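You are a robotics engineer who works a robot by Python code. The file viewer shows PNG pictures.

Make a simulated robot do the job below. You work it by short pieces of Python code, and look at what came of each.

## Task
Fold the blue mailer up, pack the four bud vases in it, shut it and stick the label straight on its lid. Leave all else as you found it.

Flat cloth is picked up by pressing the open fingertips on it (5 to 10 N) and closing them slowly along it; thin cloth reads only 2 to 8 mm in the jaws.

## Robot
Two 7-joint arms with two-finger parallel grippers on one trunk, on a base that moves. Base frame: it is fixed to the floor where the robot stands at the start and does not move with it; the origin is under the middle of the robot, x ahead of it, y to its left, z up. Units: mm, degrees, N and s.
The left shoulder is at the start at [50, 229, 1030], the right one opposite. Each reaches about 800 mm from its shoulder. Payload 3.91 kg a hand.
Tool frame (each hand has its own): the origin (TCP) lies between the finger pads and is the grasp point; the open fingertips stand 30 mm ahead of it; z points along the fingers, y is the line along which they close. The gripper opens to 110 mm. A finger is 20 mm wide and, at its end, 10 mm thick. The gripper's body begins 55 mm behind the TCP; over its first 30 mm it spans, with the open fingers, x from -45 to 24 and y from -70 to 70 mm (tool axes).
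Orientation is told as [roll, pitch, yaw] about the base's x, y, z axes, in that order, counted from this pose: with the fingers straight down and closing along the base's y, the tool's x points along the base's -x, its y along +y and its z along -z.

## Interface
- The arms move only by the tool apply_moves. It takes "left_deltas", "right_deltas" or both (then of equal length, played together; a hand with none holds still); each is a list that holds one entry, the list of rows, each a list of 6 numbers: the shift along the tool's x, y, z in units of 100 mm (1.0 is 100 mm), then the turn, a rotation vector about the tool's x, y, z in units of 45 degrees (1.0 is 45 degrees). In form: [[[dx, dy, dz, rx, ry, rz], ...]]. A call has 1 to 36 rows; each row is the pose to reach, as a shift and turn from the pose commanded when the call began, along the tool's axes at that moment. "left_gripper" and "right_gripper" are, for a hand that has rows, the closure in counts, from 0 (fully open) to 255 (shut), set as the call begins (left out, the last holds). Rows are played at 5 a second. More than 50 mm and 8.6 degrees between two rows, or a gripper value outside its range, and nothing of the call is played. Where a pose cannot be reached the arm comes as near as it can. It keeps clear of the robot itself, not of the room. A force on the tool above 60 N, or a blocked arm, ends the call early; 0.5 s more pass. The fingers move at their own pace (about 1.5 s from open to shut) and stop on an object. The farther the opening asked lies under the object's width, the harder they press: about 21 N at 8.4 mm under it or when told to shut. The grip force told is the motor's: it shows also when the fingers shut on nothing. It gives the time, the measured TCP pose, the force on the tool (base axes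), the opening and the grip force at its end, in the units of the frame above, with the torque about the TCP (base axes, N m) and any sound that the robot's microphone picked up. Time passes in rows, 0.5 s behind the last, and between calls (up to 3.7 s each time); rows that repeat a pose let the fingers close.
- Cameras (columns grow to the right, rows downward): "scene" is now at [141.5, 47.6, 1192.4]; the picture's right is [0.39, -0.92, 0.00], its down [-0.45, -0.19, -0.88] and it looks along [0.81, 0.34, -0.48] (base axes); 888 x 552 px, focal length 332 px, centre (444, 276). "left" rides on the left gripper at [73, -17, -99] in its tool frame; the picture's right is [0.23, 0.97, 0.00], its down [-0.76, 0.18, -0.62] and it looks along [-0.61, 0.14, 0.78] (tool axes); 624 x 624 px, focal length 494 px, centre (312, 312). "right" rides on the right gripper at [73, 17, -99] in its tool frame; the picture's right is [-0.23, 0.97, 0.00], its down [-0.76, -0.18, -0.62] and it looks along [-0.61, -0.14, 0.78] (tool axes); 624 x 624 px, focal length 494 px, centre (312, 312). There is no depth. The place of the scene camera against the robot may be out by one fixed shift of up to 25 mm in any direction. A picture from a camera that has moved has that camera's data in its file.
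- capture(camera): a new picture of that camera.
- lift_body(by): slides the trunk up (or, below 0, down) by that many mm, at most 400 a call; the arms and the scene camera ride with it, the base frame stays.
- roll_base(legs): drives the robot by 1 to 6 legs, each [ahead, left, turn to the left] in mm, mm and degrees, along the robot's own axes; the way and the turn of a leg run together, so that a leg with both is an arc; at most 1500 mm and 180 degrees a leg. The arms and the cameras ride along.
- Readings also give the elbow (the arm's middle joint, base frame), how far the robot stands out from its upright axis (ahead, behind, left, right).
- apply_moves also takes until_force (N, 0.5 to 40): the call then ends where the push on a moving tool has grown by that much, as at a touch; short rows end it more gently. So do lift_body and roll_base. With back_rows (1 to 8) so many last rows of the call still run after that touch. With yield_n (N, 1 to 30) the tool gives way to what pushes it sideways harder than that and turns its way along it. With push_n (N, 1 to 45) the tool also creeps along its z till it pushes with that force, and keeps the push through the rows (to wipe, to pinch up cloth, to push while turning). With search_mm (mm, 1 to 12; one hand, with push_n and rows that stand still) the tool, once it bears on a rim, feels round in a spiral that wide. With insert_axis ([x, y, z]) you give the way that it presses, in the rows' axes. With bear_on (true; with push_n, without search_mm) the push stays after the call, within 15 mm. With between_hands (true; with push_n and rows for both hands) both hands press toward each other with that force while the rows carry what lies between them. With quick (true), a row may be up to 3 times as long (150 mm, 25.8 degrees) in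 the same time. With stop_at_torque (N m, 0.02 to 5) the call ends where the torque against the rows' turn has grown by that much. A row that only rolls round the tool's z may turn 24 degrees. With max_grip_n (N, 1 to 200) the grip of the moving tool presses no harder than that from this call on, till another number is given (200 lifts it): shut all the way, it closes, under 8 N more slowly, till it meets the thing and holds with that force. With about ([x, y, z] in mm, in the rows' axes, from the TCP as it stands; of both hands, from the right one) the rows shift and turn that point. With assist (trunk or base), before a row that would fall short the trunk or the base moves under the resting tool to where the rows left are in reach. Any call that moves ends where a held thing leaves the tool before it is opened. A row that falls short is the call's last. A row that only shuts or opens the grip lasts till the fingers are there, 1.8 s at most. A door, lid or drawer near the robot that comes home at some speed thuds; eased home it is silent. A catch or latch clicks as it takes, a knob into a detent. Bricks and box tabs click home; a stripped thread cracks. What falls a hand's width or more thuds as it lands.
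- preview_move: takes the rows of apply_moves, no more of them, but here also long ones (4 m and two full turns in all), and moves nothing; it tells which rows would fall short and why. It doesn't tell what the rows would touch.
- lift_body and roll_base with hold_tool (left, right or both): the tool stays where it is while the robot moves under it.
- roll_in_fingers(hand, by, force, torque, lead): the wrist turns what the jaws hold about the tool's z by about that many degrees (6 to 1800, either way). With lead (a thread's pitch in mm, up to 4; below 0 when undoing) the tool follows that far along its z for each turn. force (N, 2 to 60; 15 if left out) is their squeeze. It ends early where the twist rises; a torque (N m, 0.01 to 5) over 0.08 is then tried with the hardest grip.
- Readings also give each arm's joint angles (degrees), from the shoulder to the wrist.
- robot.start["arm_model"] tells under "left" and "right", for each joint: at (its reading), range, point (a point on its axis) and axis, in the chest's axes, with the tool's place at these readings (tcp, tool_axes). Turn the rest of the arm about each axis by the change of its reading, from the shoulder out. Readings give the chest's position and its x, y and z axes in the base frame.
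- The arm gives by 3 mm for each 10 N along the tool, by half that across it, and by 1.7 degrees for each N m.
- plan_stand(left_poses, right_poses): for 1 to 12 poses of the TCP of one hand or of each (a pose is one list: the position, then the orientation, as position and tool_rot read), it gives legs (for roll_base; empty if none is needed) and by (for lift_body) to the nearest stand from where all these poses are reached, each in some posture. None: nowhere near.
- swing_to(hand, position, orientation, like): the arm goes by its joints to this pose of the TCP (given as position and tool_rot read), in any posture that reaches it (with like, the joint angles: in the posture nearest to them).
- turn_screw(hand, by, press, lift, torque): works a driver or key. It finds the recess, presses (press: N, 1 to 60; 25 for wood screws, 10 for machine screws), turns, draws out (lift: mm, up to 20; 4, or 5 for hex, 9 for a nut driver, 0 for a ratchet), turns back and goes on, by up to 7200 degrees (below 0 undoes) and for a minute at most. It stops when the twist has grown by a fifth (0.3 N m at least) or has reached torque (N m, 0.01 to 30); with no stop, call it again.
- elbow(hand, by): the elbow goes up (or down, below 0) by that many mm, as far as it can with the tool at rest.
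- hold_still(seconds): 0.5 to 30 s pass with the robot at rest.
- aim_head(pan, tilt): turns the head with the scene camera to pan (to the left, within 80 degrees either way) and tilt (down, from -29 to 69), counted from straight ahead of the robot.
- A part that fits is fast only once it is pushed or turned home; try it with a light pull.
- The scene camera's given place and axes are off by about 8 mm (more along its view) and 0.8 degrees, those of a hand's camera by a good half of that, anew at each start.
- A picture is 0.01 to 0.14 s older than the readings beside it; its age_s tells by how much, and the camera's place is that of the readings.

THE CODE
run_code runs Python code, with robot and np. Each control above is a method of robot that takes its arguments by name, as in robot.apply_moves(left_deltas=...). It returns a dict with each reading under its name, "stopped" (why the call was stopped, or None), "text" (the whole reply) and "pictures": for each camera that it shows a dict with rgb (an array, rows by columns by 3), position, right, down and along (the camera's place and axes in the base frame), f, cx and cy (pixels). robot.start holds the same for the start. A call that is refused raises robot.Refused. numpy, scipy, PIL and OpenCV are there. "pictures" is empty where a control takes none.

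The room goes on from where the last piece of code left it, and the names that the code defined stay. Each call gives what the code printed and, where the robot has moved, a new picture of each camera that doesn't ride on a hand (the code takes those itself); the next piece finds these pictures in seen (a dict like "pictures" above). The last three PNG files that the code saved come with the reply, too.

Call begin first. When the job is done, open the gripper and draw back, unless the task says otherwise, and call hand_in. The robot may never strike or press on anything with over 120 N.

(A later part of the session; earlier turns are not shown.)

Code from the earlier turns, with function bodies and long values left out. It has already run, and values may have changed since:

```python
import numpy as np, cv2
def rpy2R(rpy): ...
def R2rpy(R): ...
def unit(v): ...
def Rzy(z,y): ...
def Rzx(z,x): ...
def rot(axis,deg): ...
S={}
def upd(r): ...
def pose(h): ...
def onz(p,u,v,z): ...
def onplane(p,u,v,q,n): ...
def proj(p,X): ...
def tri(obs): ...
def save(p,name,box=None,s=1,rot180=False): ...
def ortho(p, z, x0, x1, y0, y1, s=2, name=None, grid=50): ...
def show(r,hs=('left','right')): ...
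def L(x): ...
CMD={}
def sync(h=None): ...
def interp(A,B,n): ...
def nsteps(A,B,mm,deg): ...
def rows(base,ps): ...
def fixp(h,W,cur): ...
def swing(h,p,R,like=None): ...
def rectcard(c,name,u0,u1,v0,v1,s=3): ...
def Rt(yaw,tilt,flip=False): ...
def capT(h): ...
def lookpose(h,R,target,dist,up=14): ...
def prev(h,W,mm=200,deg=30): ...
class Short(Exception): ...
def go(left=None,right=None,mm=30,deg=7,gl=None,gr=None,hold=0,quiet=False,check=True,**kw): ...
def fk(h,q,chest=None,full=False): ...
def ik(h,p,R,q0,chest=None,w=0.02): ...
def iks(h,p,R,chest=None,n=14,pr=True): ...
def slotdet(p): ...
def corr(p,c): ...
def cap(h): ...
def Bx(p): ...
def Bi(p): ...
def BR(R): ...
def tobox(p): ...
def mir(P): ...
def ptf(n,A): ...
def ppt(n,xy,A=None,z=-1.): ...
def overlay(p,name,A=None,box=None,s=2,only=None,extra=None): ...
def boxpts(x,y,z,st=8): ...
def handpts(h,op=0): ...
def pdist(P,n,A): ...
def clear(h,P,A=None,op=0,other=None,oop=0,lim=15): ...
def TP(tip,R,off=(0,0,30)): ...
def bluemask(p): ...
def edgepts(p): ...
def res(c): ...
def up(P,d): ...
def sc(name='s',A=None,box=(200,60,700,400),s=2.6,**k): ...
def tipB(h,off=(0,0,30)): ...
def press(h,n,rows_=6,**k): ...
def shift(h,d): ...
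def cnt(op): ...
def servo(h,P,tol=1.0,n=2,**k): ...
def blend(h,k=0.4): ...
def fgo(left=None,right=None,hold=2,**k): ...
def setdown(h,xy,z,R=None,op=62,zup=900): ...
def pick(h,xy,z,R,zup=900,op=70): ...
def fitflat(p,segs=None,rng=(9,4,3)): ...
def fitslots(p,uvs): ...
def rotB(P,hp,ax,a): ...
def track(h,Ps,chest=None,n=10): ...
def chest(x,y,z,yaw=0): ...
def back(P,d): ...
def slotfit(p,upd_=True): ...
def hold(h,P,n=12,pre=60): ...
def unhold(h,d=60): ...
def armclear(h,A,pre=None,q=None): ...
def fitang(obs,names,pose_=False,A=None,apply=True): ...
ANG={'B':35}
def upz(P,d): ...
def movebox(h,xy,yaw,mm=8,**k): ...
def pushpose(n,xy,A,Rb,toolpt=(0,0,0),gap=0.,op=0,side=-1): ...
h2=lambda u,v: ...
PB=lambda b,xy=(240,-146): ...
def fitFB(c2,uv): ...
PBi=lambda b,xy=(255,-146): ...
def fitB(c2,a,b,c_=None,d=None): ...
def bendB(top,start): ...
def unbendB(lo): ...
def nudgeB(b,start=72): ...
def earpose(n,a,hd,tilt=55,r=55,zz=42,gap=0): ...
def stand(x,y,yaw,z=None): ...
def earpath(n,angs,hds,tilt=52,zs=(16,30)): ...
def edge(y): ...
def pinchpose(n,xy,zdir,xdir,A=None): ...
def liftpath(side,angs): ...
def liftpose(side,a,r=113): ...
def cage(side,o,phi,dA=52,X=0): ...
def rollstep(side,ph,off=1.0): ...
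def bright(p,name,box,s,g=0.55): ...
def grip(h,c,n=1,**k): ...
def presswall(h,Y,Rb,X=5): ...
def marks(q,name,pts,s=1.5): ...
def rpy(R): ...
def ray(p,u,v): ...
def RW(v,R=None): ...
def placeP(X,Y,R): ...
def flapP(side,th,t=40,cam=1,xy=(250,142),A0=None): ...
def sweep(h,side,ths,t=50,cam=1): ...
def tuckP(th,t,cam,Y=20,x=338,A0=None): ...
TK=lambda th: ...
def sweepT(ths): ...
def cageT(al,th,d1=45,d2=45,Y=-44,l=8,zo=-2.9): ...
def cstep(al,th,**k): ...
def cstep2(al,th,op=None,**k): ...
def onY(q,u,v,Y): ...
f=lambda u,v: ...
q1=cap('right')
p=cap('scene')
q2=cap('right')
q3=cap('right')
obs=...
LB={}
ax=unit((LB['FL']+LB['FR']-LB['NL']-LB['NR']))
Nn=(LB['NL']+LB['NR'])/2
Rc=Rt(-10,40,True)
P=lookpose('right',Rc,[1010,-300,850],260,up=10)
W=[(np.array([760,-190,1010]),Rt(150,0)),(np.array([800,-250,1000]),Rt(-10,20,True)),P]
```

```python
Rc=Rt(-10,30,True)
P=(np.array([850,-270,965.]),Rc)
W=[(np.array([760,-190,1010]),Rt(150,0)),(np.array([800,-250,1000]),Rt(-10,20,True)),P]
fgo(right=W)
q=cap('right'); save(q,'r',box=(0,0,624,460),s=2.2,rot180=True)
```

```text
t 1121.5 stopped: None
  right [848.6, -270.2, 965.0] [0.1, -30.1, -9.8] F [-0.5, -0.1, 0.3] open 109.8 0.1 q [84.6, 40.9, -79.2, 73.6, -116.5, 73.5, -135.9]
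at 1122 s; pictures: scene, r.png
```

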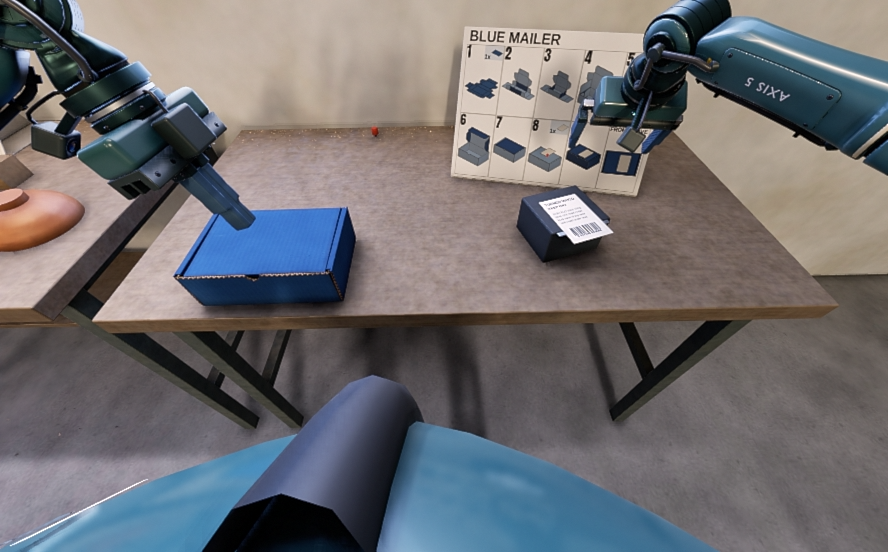

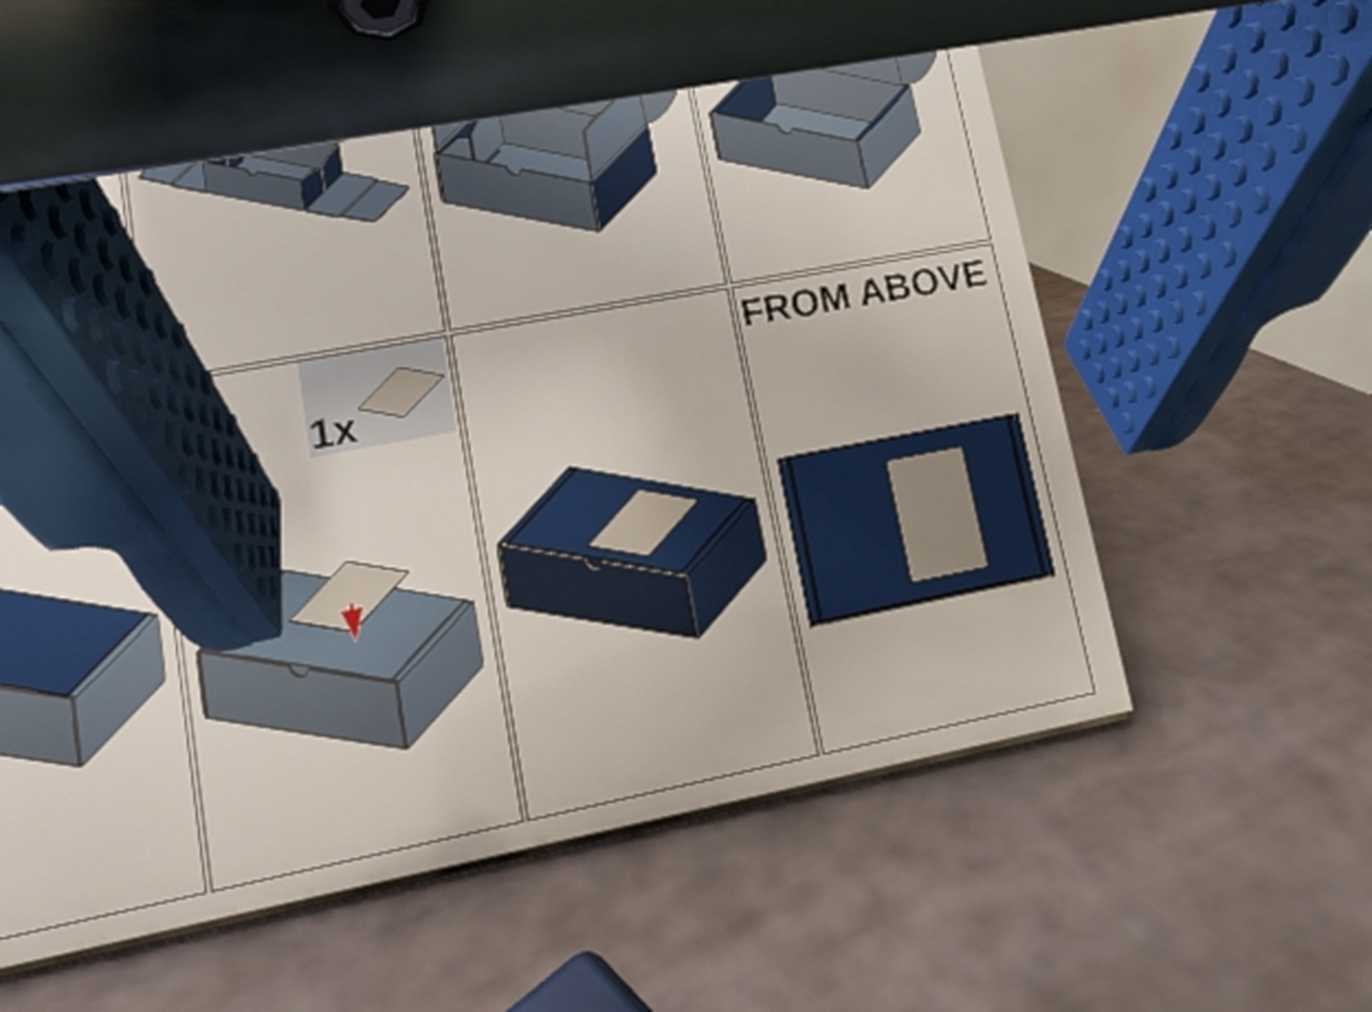

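```python
import cv2
Hh=cv2.getPerspectiveTransform(np.float32([(779,459),(1018,414),(1054,574),(812,626)]),np.float32([(80,120),(80,-120),(-80,-120),(-80,120)]))
print(cv2.perspectiveTransform(np.float32([[(887,461),(962,447),(987,568),(911,582)]]),Hh))
def Rlab(hd,tau,side=1):
    t=np.radians(tau); return rot([0,0,1],hd)@Rzx([np.cos(t),0,-np.sin(t)],[0,side,0])
HD=19.77; ax=np.array([np.cos(np.radians(HD)),np.sin(np.radians(HD)),0]); Nn=np.array([722.,-237.2,854.3])
for side in (1,-1):
    Rp=Rlab(HD,4,side); Pp=(Nn+ax*18-Rp[:,2]*30,Rp); print('side',side,Pp[0])
    iks('right',*Pp,n=10)
    Rq=Rlab(2.5,12,side); print(' place'); iks('right',Bx([-36,-20,95])-Rq[:,2]*30,Rq,chest=chest(170,350,1100,-10),n=10)
```

```text
[[[ 58.7  18.3]
  [ 58.3 -57.3]
  [-61.  -56. ]
  [-59.1  19.5]]]
side 1 [ 710.8 -241.2  856.4]
   right [ 22.  63. -57. 107. 111.  27.  38.] margin 37 elbow [ 314. -479.  983.]
   right [ -6.  27.  -2. 107.  65. -16.  52.] margin 37 elbow [ 236. -349.  844.]
   right [  -6.   31.   -6.  107. -121.   11. -118.] margin 37 elbow [ 239. -370.  855.]
   right [  39.   66.  -78.  107.  -68.  -34. -136.] margin 36 elbow [ 339. -485. 1013.]
   right [ -1.  -3.  21. 107.  65. -45.  26.] margin 20 elbow [ 257. -200.  811.]
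 place
   right [  8.  -1. -41. 112. -36. -51. 126.] margin 22 elbow [240. 126. 796.]
   right [ 28.  15. -62. 112. -32. -66. 151.] margin 21 elbow [318.  29. 836.]
   right [  86.   13. -122.  112.   -5.  -86. -152.] margin 20 elbow [ 471.   13. 1070.]
   right [ 18.   8. -52. 112. 145.  59. -40.] margin 19 elbow [282.  67. 811.]
side -1 [ 710.8 -241.2  856.4]
   right [ -5.  37. -11. 107.  40.  -7. -95.] margin 37 elbow [ 245. -393.  871.]
   right [ -3.  43. -17. 107. -15.  -5. -36.] margin 37 elbow [ 254. -416.  890.]
   right [ 47.  67. -87. 107. -67. -37.  46.] margin 37 elbow [ 349. -486. 1025.]
   right [ -1.  46. -21. 107. -41.  -7.  -6.] margin 37 elbow [ 260. -429.  901.]
   right [  4.  53. -30. 107. -62. -13.  21.] margin 37 elbow [ 276. -451.  928.]
   right [  -6.   21.    2.  107. -112.   21.   45.] margin 37 elbow [ 235. -324.  833.]
   right [ -2.  44. -18. 107. 152.   6. 158.] margin 12 elbow [ 256. -421.  894.]
   right [  91.  -17.  146.  107.   -5. -104.  123.] margin 1 elbow [ 544. -129. 1113.]
 place
   right [ 20.   9. -53. 112. -35. -60. -38.] margin 32 elbow [286.  62. 813.]
   right [ 10.   1. -44. 112. 144.  52. 129.] margin 20 elbow [249. 112. 797.]
at 1122 s; pictures: none, as the robot has not moved
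```

```python
fgo(right=[(np.array([760,-280,1040]),Rt(0,30,True))],quiet=True)
stand(100,20,0)
Rp=Rlab(HD,4,-1); Pp=(Nn+ax*18-Rp[:,2]*30,Rp)
swing('right',np.array([585,-286,1010.]),Rp,like=[47,67,-87,115,-67,-37,46])
print(prev('right',[up(back(Pp,110),30),back(Pp,60),Pp])['text'])
fgo(right=[up(back(Pp,110),30),back(Pp,60)],gr=cnt(26))
print(S['right_elbow'])
q=cap('right'); save(q,'r',s=2)
p=cap('scene'); save(p,'s',box=(440,120,760,360),s=4)
```

```text
stand [100.9, 18.0, 0.3] [98.7, 18.2, 1121.3] [ 521.3  252.1 1010.2] [ 664.2 -279.5 1039.4]
t 1128.4 stopped: None
  right [584.0, -286.0, 1010.2] [-86.0, 0.0, 109.6] F [0.1, -0.3, -0.3] open 109.8 0.0 q [39.3, 89.1, -60.0, 127.3, -41.5, -23.4, 31.6]
every row is in reach
every row is in reach
t 1130.2 stopped: None
  right [653.9, -262.3, 860.7] [-86.2, 0.1, 109.7] F [-0.1, 0.1, 0.4] open 25.8 0.0 q [33.7, 62.7, -65.5, 99.4, -73.4, -24.8, 48.4]
[248.2, -476.6, 996.8]
at 1130 s; pictures: scene, r.png, s.png
```

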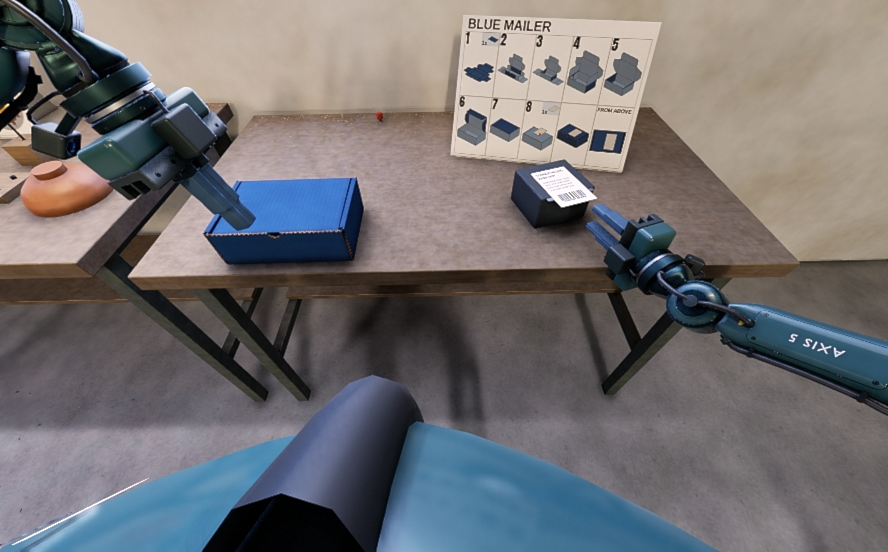

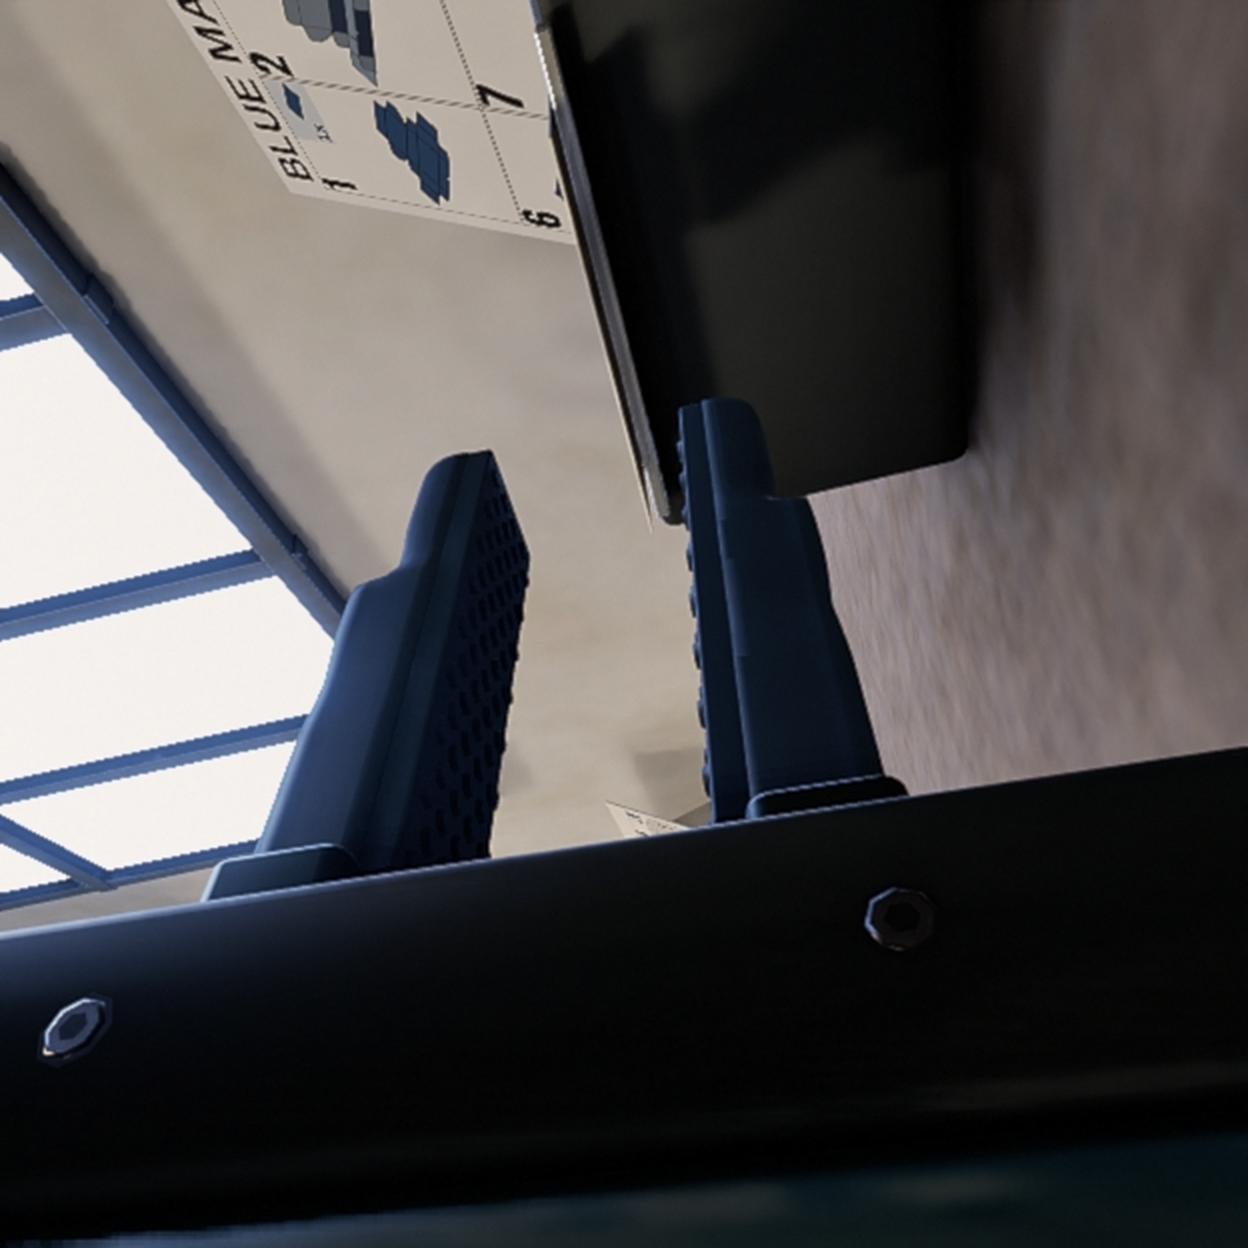

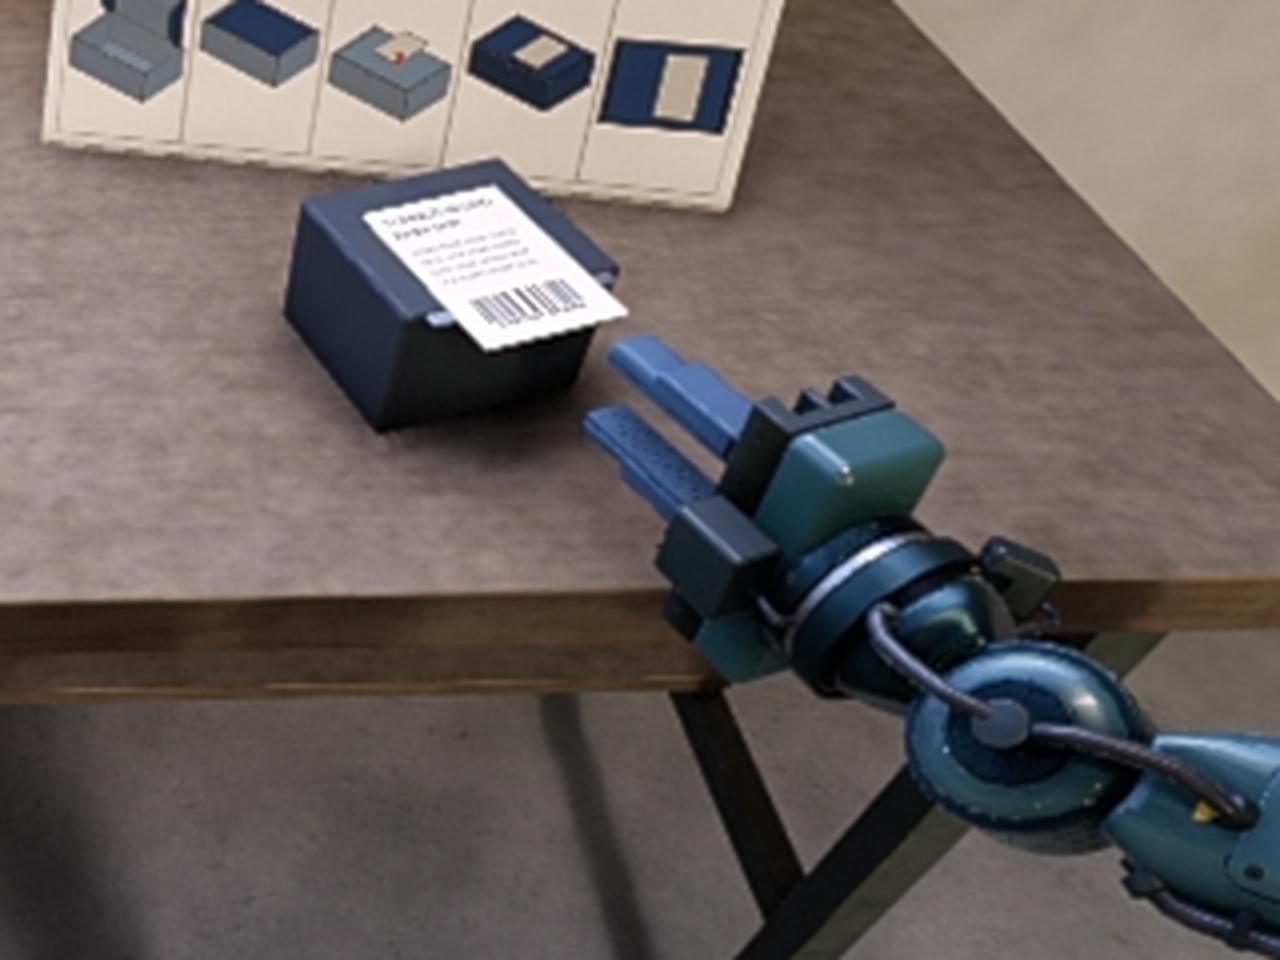

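```python
o,d=ray(q,*h2(652,533)); t=(LB['NL'][:2]-o[:2])@d[:2]/(d[:2]@d[:2]); X=o+t*d; print('NL from this view',X,LB['NL'])
print([np.array(proj(q,LB[k])).ravel()[:2]*2 for k in ('NL','NR','barNL')])
r=go(right=[back(Pp,25)],mm=6,hold=2,until_force=4)
q=cap('right'); save(q,'r0',s=2)
```

```text
NL from this view [ 708.1 -200.6  854.6] [ 709.  -201.3  854.2]
[array([652.5, 527.1]), array([549.4, 125.1]), array([653.6, 513.7])]
t 1132.2 stopped: None
  right [687.0, -249.6, 858.1] [-86.1, 0.1, 109.7] F [0.5, -0.5, 0.4] open 25.8 0.1 q [36.9, 56.8, -64.9, 92.9, -72.6, -21.4, 46.8]
at 1132 s; pictures: scene, r0.png
```

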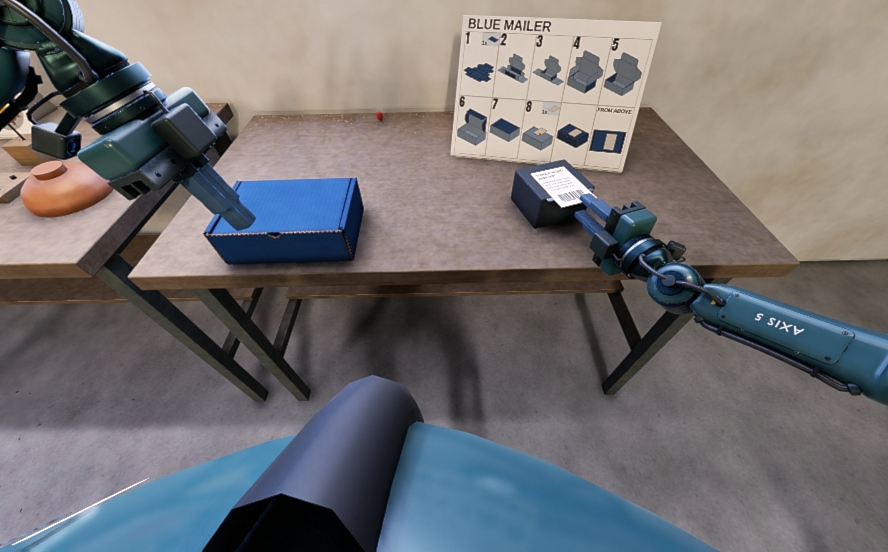

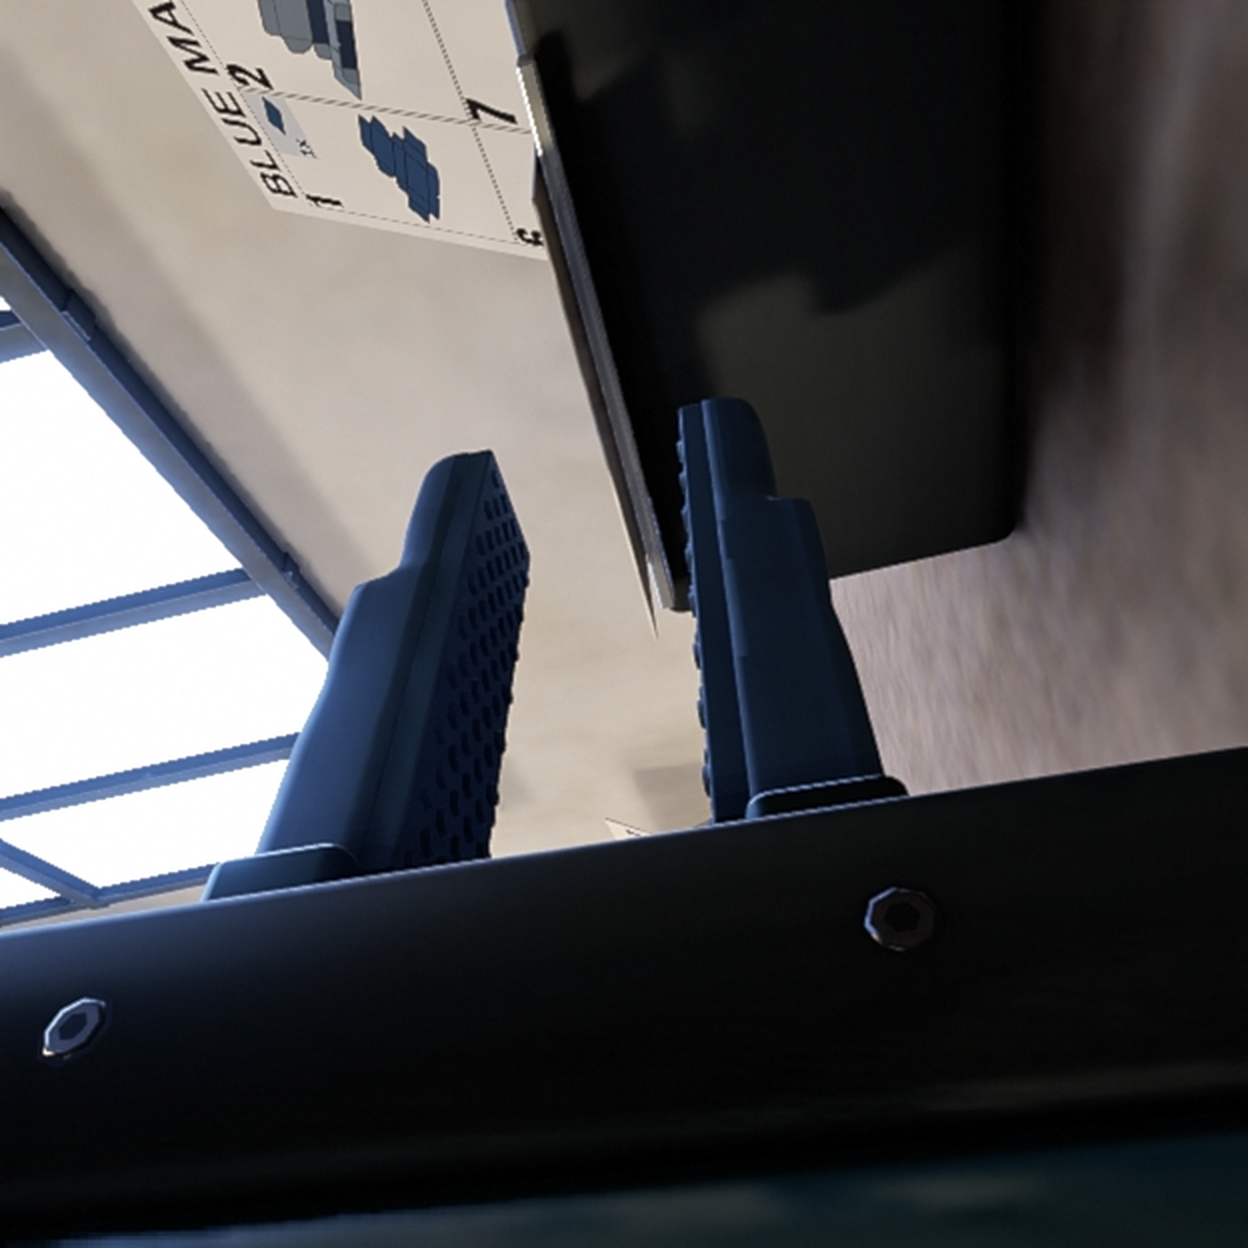

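```python
r=go(right=[Pp],mm=3,hold=3,until_force=4)
p_,R_=pose('right'); tip=p_+R_[:,2]*30; print('tip',tip,(tip-Nn)@ax,(tip-Nn)@np.array([-ax[1],ax[0],0]))
grip('right',cnt(8),n=4,max_grip_n=15)
q=cap('right'); save(q,'r0',box=(150,50,450,420),s=3)
grip('right',255,n=5)
print(S['right_mean force'],S['right_ft_torque'])
q=cap('right'); save(q,'r',box=(150,50,450,420),s=3)
p=cap('scene'); save(p,'s',box=(480,140,680,290),s=6)
```

```text
t 1134.8 stopped: None
  right [710.5, -240.0, 857.2] [-86.1, 0.1, 109.7] F [-1.0, 0.2, -0.4] open 25.8 0.1 q [40.1, 52.8, -66.1, 87.6, -73.7, -19.9, 47.9]
tip [ 738.7 -229.9  855.2] 18.1612480017186 1.2147294378229012
t 1136.2 stopped: None
  right [710.4, -240.0, 857.1] [-86.1, 0.1, 109.7] F [0.2, 0.2, 0.6] open 7.2 0.1 q [40.0, 52.8, -66.0, 87.6, -73.7, -19.8, 47.9]
t 1137.8 stopped: None
  right [711.2, -239.2, 858.7] [-86.5, 0.1, 109.6] F [-0.4, 0.1, 1.8] open 0.0 20.7 q [39.9, 52.7, -65.8, 87.8, -73.9, -20.1, 48.1]
[-0.05, -0.28, 1.94] [0.16, -0.4, -0.02]
at 1138 s; pictures: scene, r0.png, r.png, s.png
```

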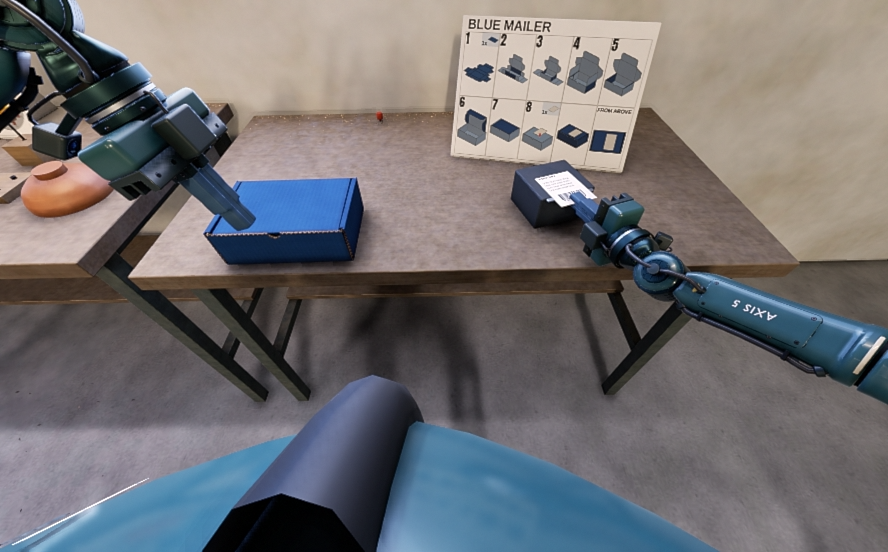

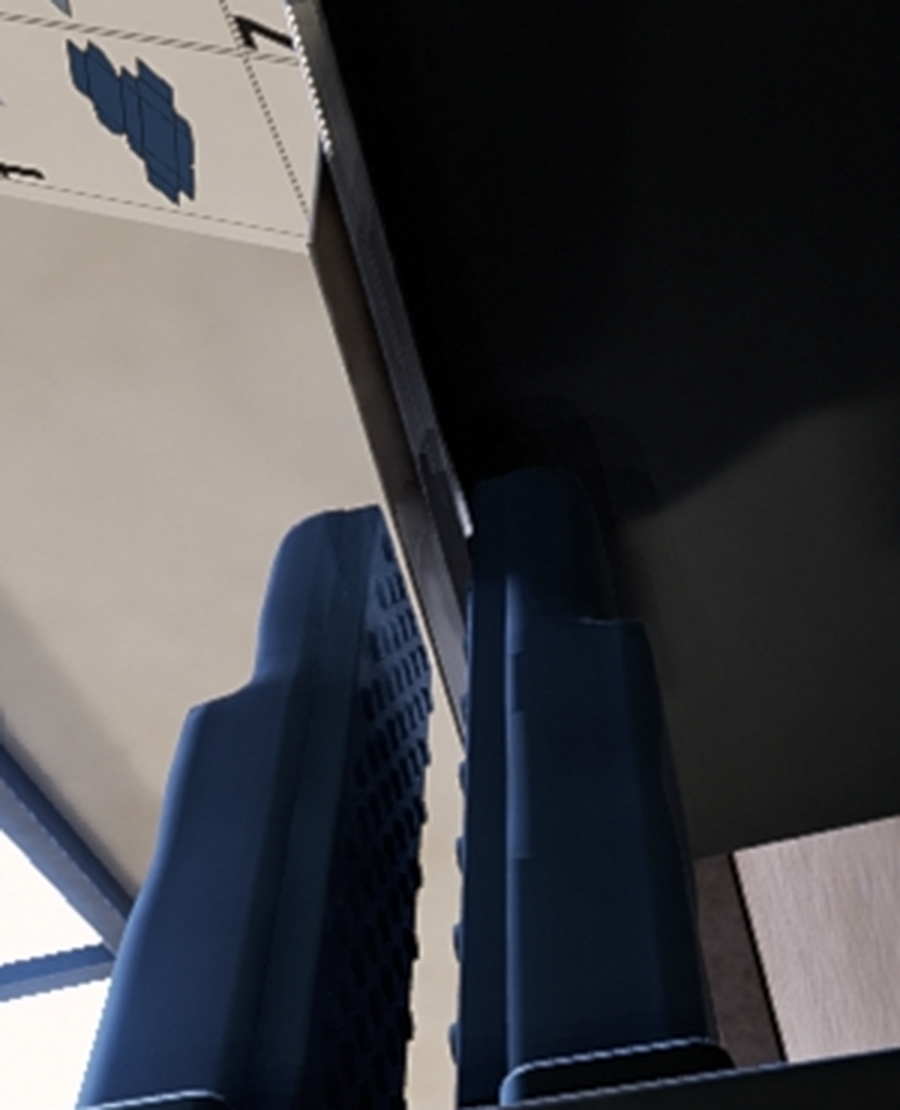

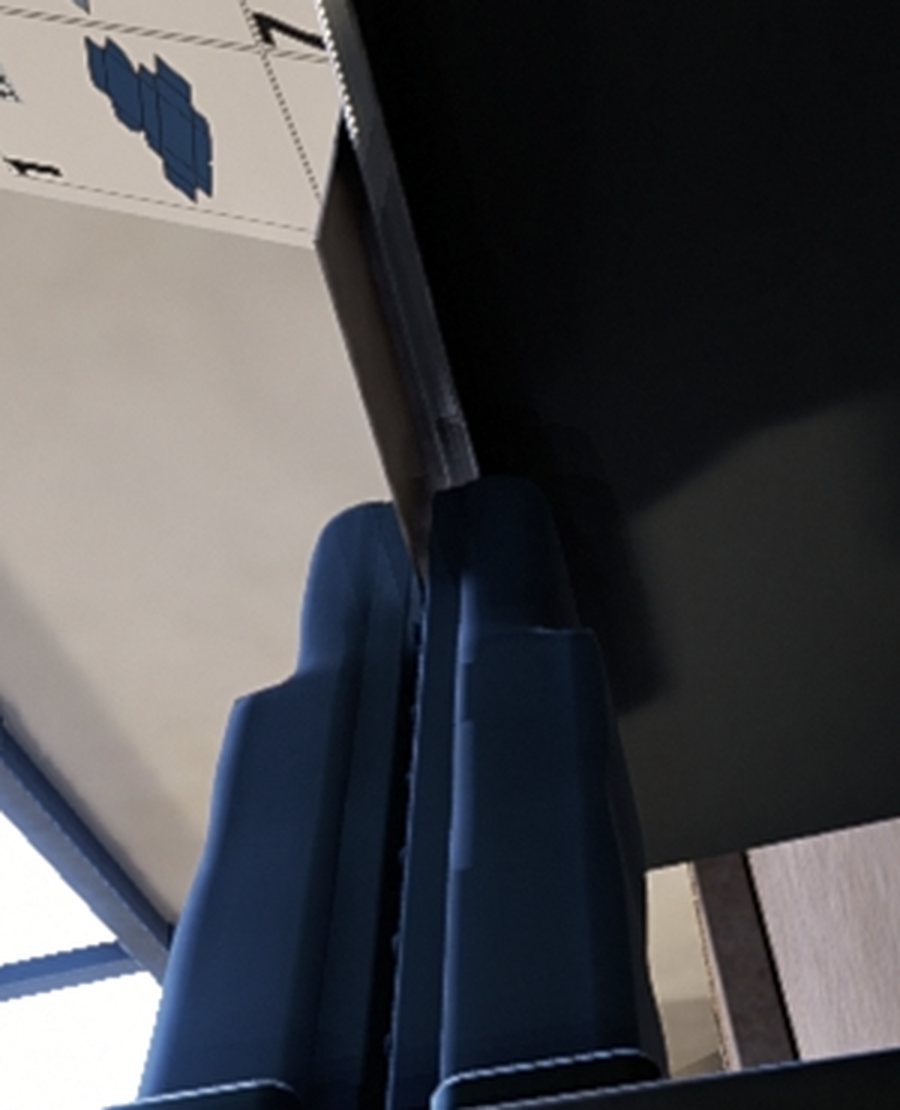

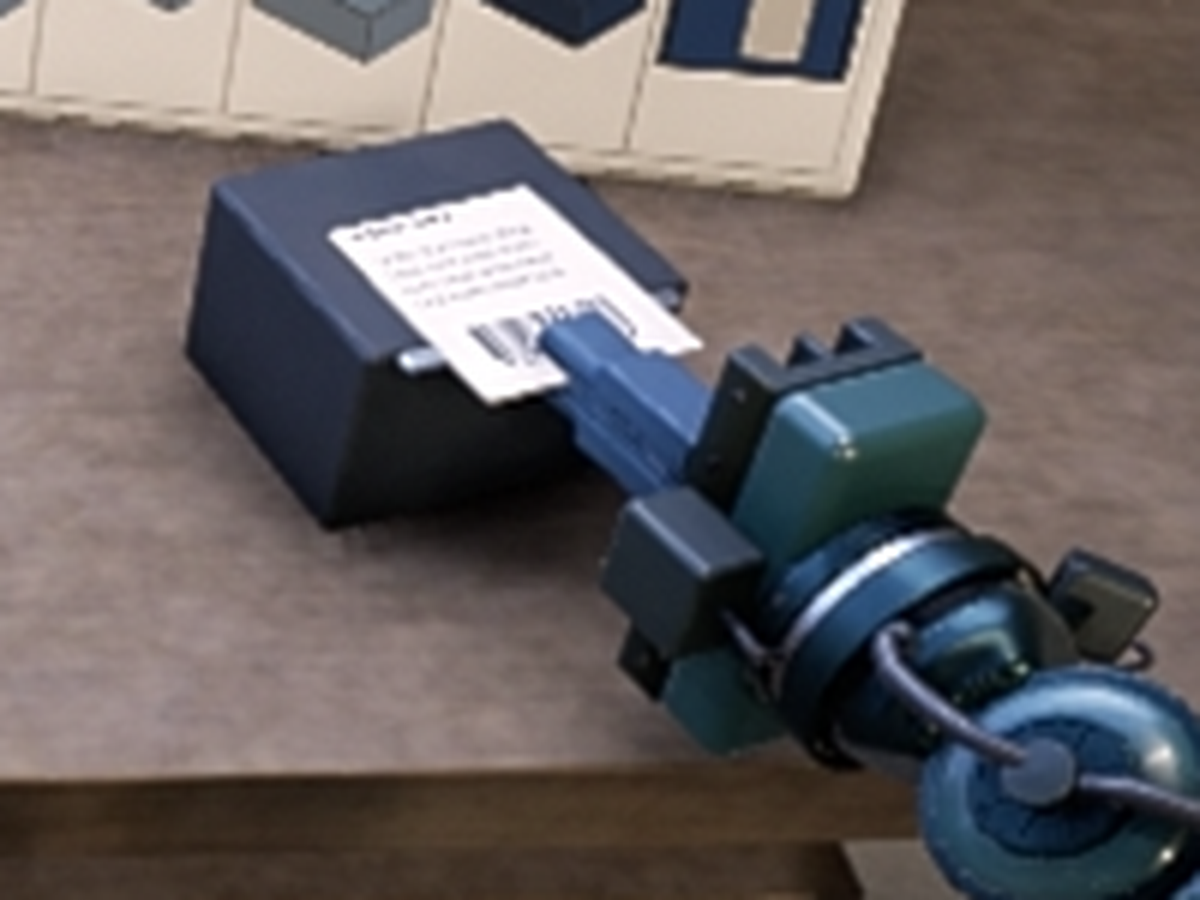

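```python
for dz,db in ((4,0),(8,1),(14,3),(25,8)):
    r=go(right=[(Pp[0]+np.array([0,0,dz])-ax*db,Rp)],mm=1.5,hold=2,quiet=True)
    print(dz,pose('right')[0],S['right_mean force'],S['right_ft_torque'],S['right_opening'],r['stopped'])
    if np.linalg.norm(S['right_mean force'])>6 or r['stopped']: break
q=cap('right'); save(q,'r',s=2)
p=cap('scene'); save(p,'s',box=(480,140,680,290),s=6)
```

```text
4 [ 710.4 -239.7  861.9] [0.35, 0.31, 1.3] [0.04, -0.21, -0.03] 0.0 None
8 [ 709.1 -241.2  862.6] [0.37, -0.07, 0.36] [0.01, -0.02, 0.01] 0.0 None
14 [ 708.2 -242.   870.4] [0.19, -0.2, -0.32] [0.01, -0.01, 0.03] 0.0 None
25 [ 704.  -243.3  880.7] [0.56, -0.34, -0.04] [-0.05, 0.0, -0.03] 0.0 None
at 1144 s; pictures: scene, r.png, s.png
```

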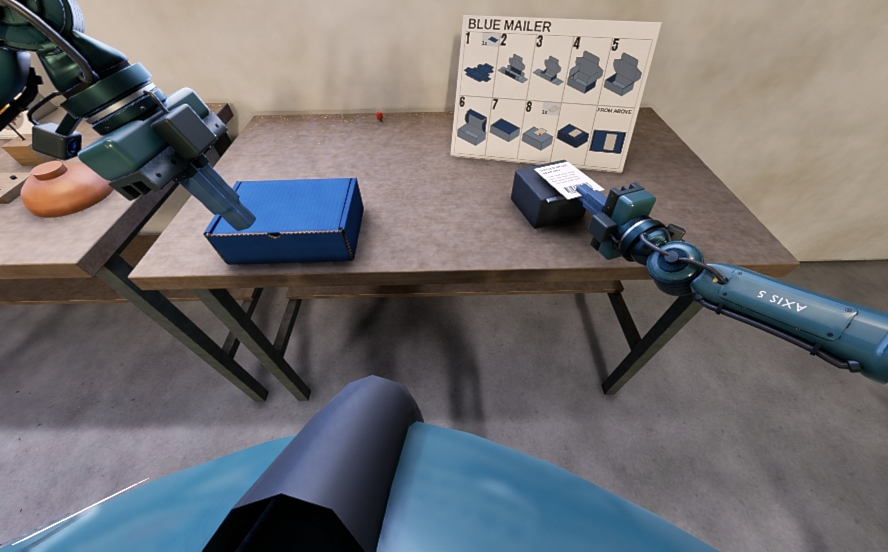

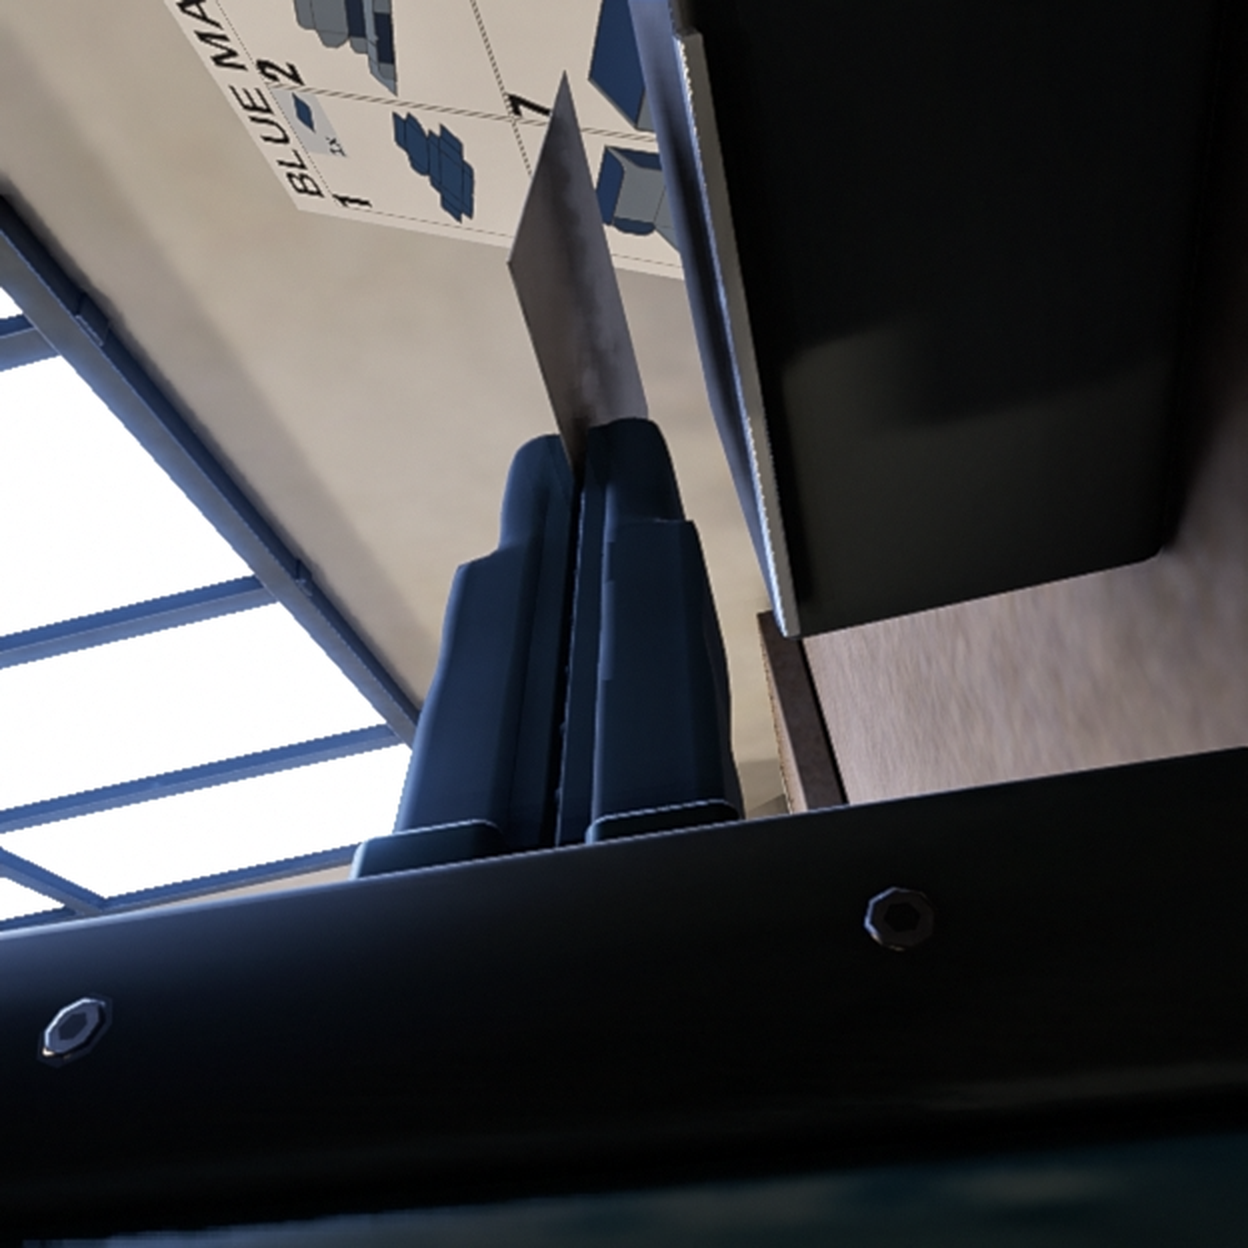

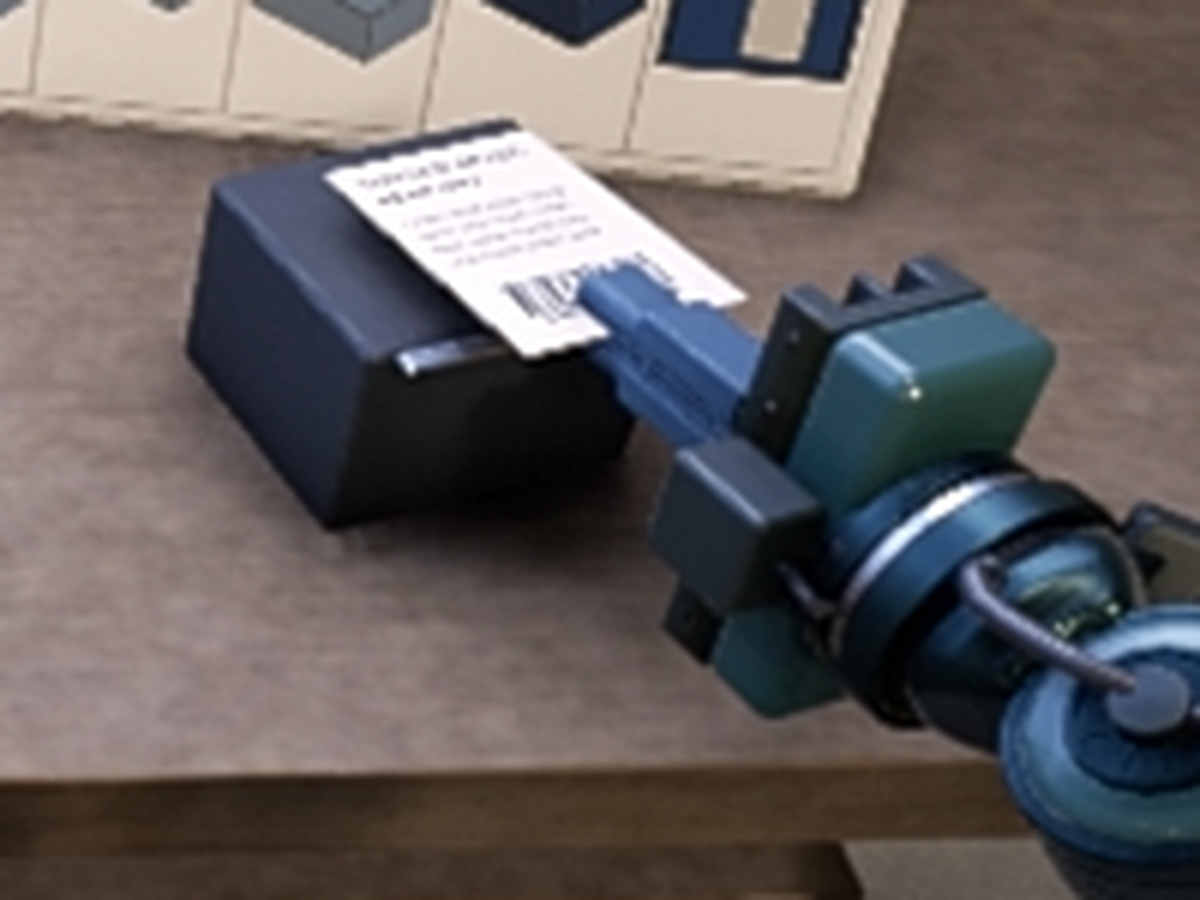

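```python
fgo(right=[(Pp[0]+np.array([0,0,70])-ax*20,Rp),(np.array([650,-240,960.]),Rp)],mm=20,quiet=True)
stand(165,345,-10)
Rv2=Rt(-90,0,True)
P=lookpose('left',BR(Rv2),Bx([0,0,78]),275,up=14); print(Bi(P[0]))
fgo(left=[P],gl=0)
ql=cap('left'); ANG['lid']=95.5; ANG['T']=88; ANG['fL']=ANG['fR']=90; overlay(ql,'l',s=2,only=['F','lid','sL','sR'])
```

```text
stand [167.3, 351.0, -9.8] [166.5, 347.3, 1121.6] [ 622.5  501.  1010.9] [661.5  -2.5 959.1]
[ -9.1  38.3 229.1]
t 1151.8 stopped: None
  left [708.0, 343.7, 1010.4] [0.3, 0.2, -88.4] F [0.9, -0.6, -0.7] open 109.7 0.2 q [90.5, 19.6, -76.4, 74.0, -93.7, 103.4, 155.5]
at 1152 s; pictures: scene, l.png
```

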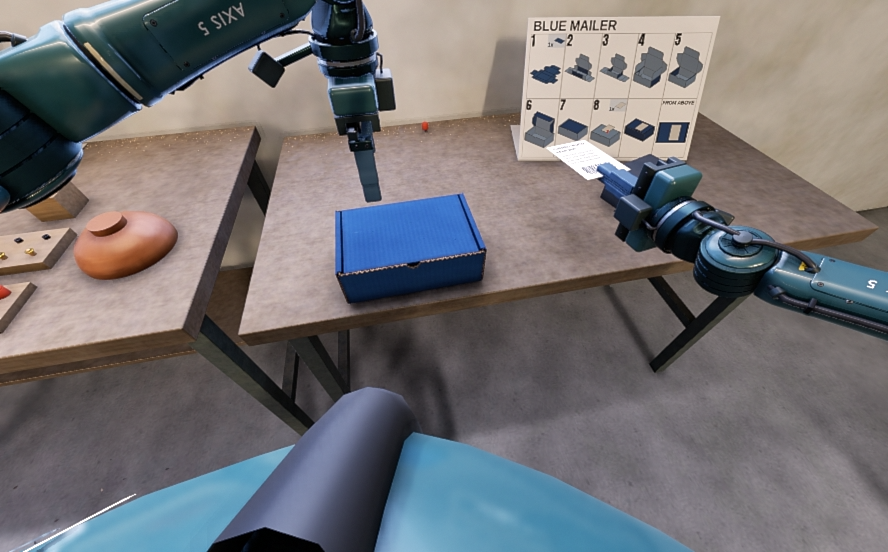

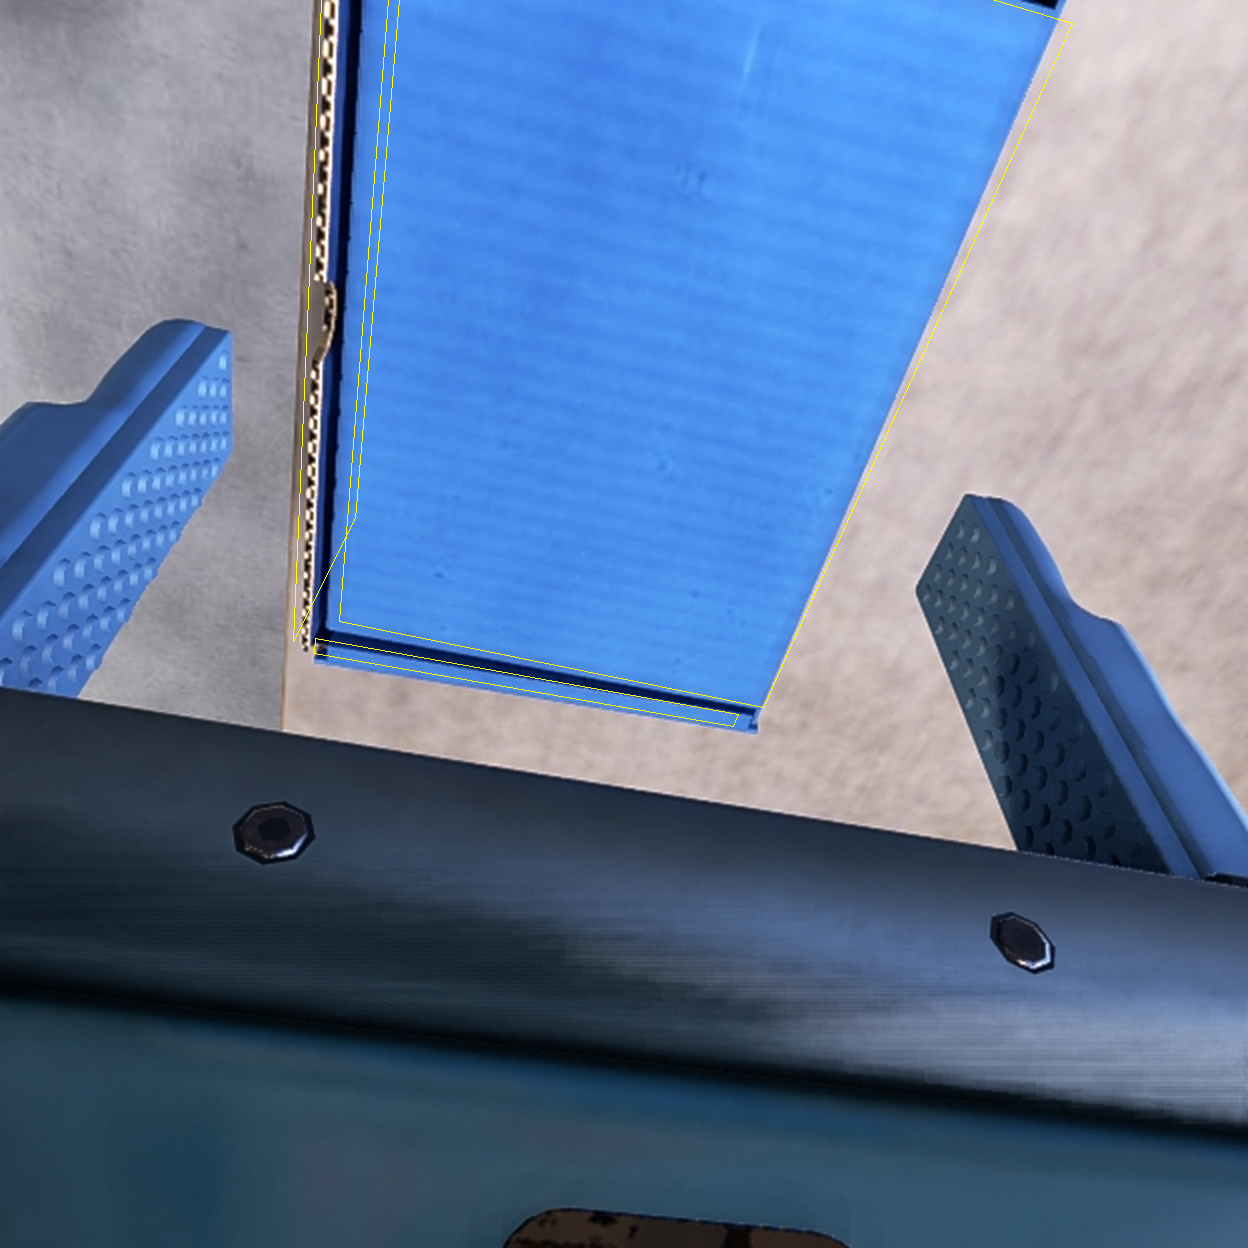

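```python
Rd=BR(Rt(-90,28))
P=lookpose('left',Rd,Bx([0,-5,78]),270,up=9); print(Bi(P[0]))
fgo(left=[(CMD['left'][0],BR(Rt(0,0,True))@np.eye(3)),(CMD['left'][0]+[0,30,0],BR(Rt(-90,10))),P])
ql=cap('left'); save(ql,'l',s=2)
```

```text
[ 13.4   8.7 224.6]
Traceback (most recent call last):
  File "code168", line 3, in <module>
    fgo(left=[(CMD['left'][0],BR(Rt(0,0,True))@np.eye(3)),(CMD['left'][0]+[0,30,0],BR(Rt(-90,10))),P])
    ~~~^^^^^^^^^^^^^^^^^^^^^^^^^^^^^^^^^^^^^^^^^^^^^^^^^^^^^^^^^^^^^^^^^^^^^^^^^^^^^^^^^^^^^^^^^^^^^^^
  File "code31", line 6, in fgo
    r=go(left=left,right=right,hold=hold,**k)
  File "code13", line 19, in go
    if 'short' in t or 'out of reach' in t: raise Short(t)
                                            ^^^^^^^^^^^^^^
Short: left hand would fall short: row 6, 7, 8, 9, 10, 11, 12, 13, 14, 15, 16, 17, 18, 19, 20, 21, 22, 23 (row 6: joint 3, 7 at its end (1 is at the shoulder); short by 1.0 mm and 4.0 degrees; another posture of the arm reaches the last pose; with assist the robot looks for a place from which the rows are in reach)
at 1152 s; pictures: scene
```

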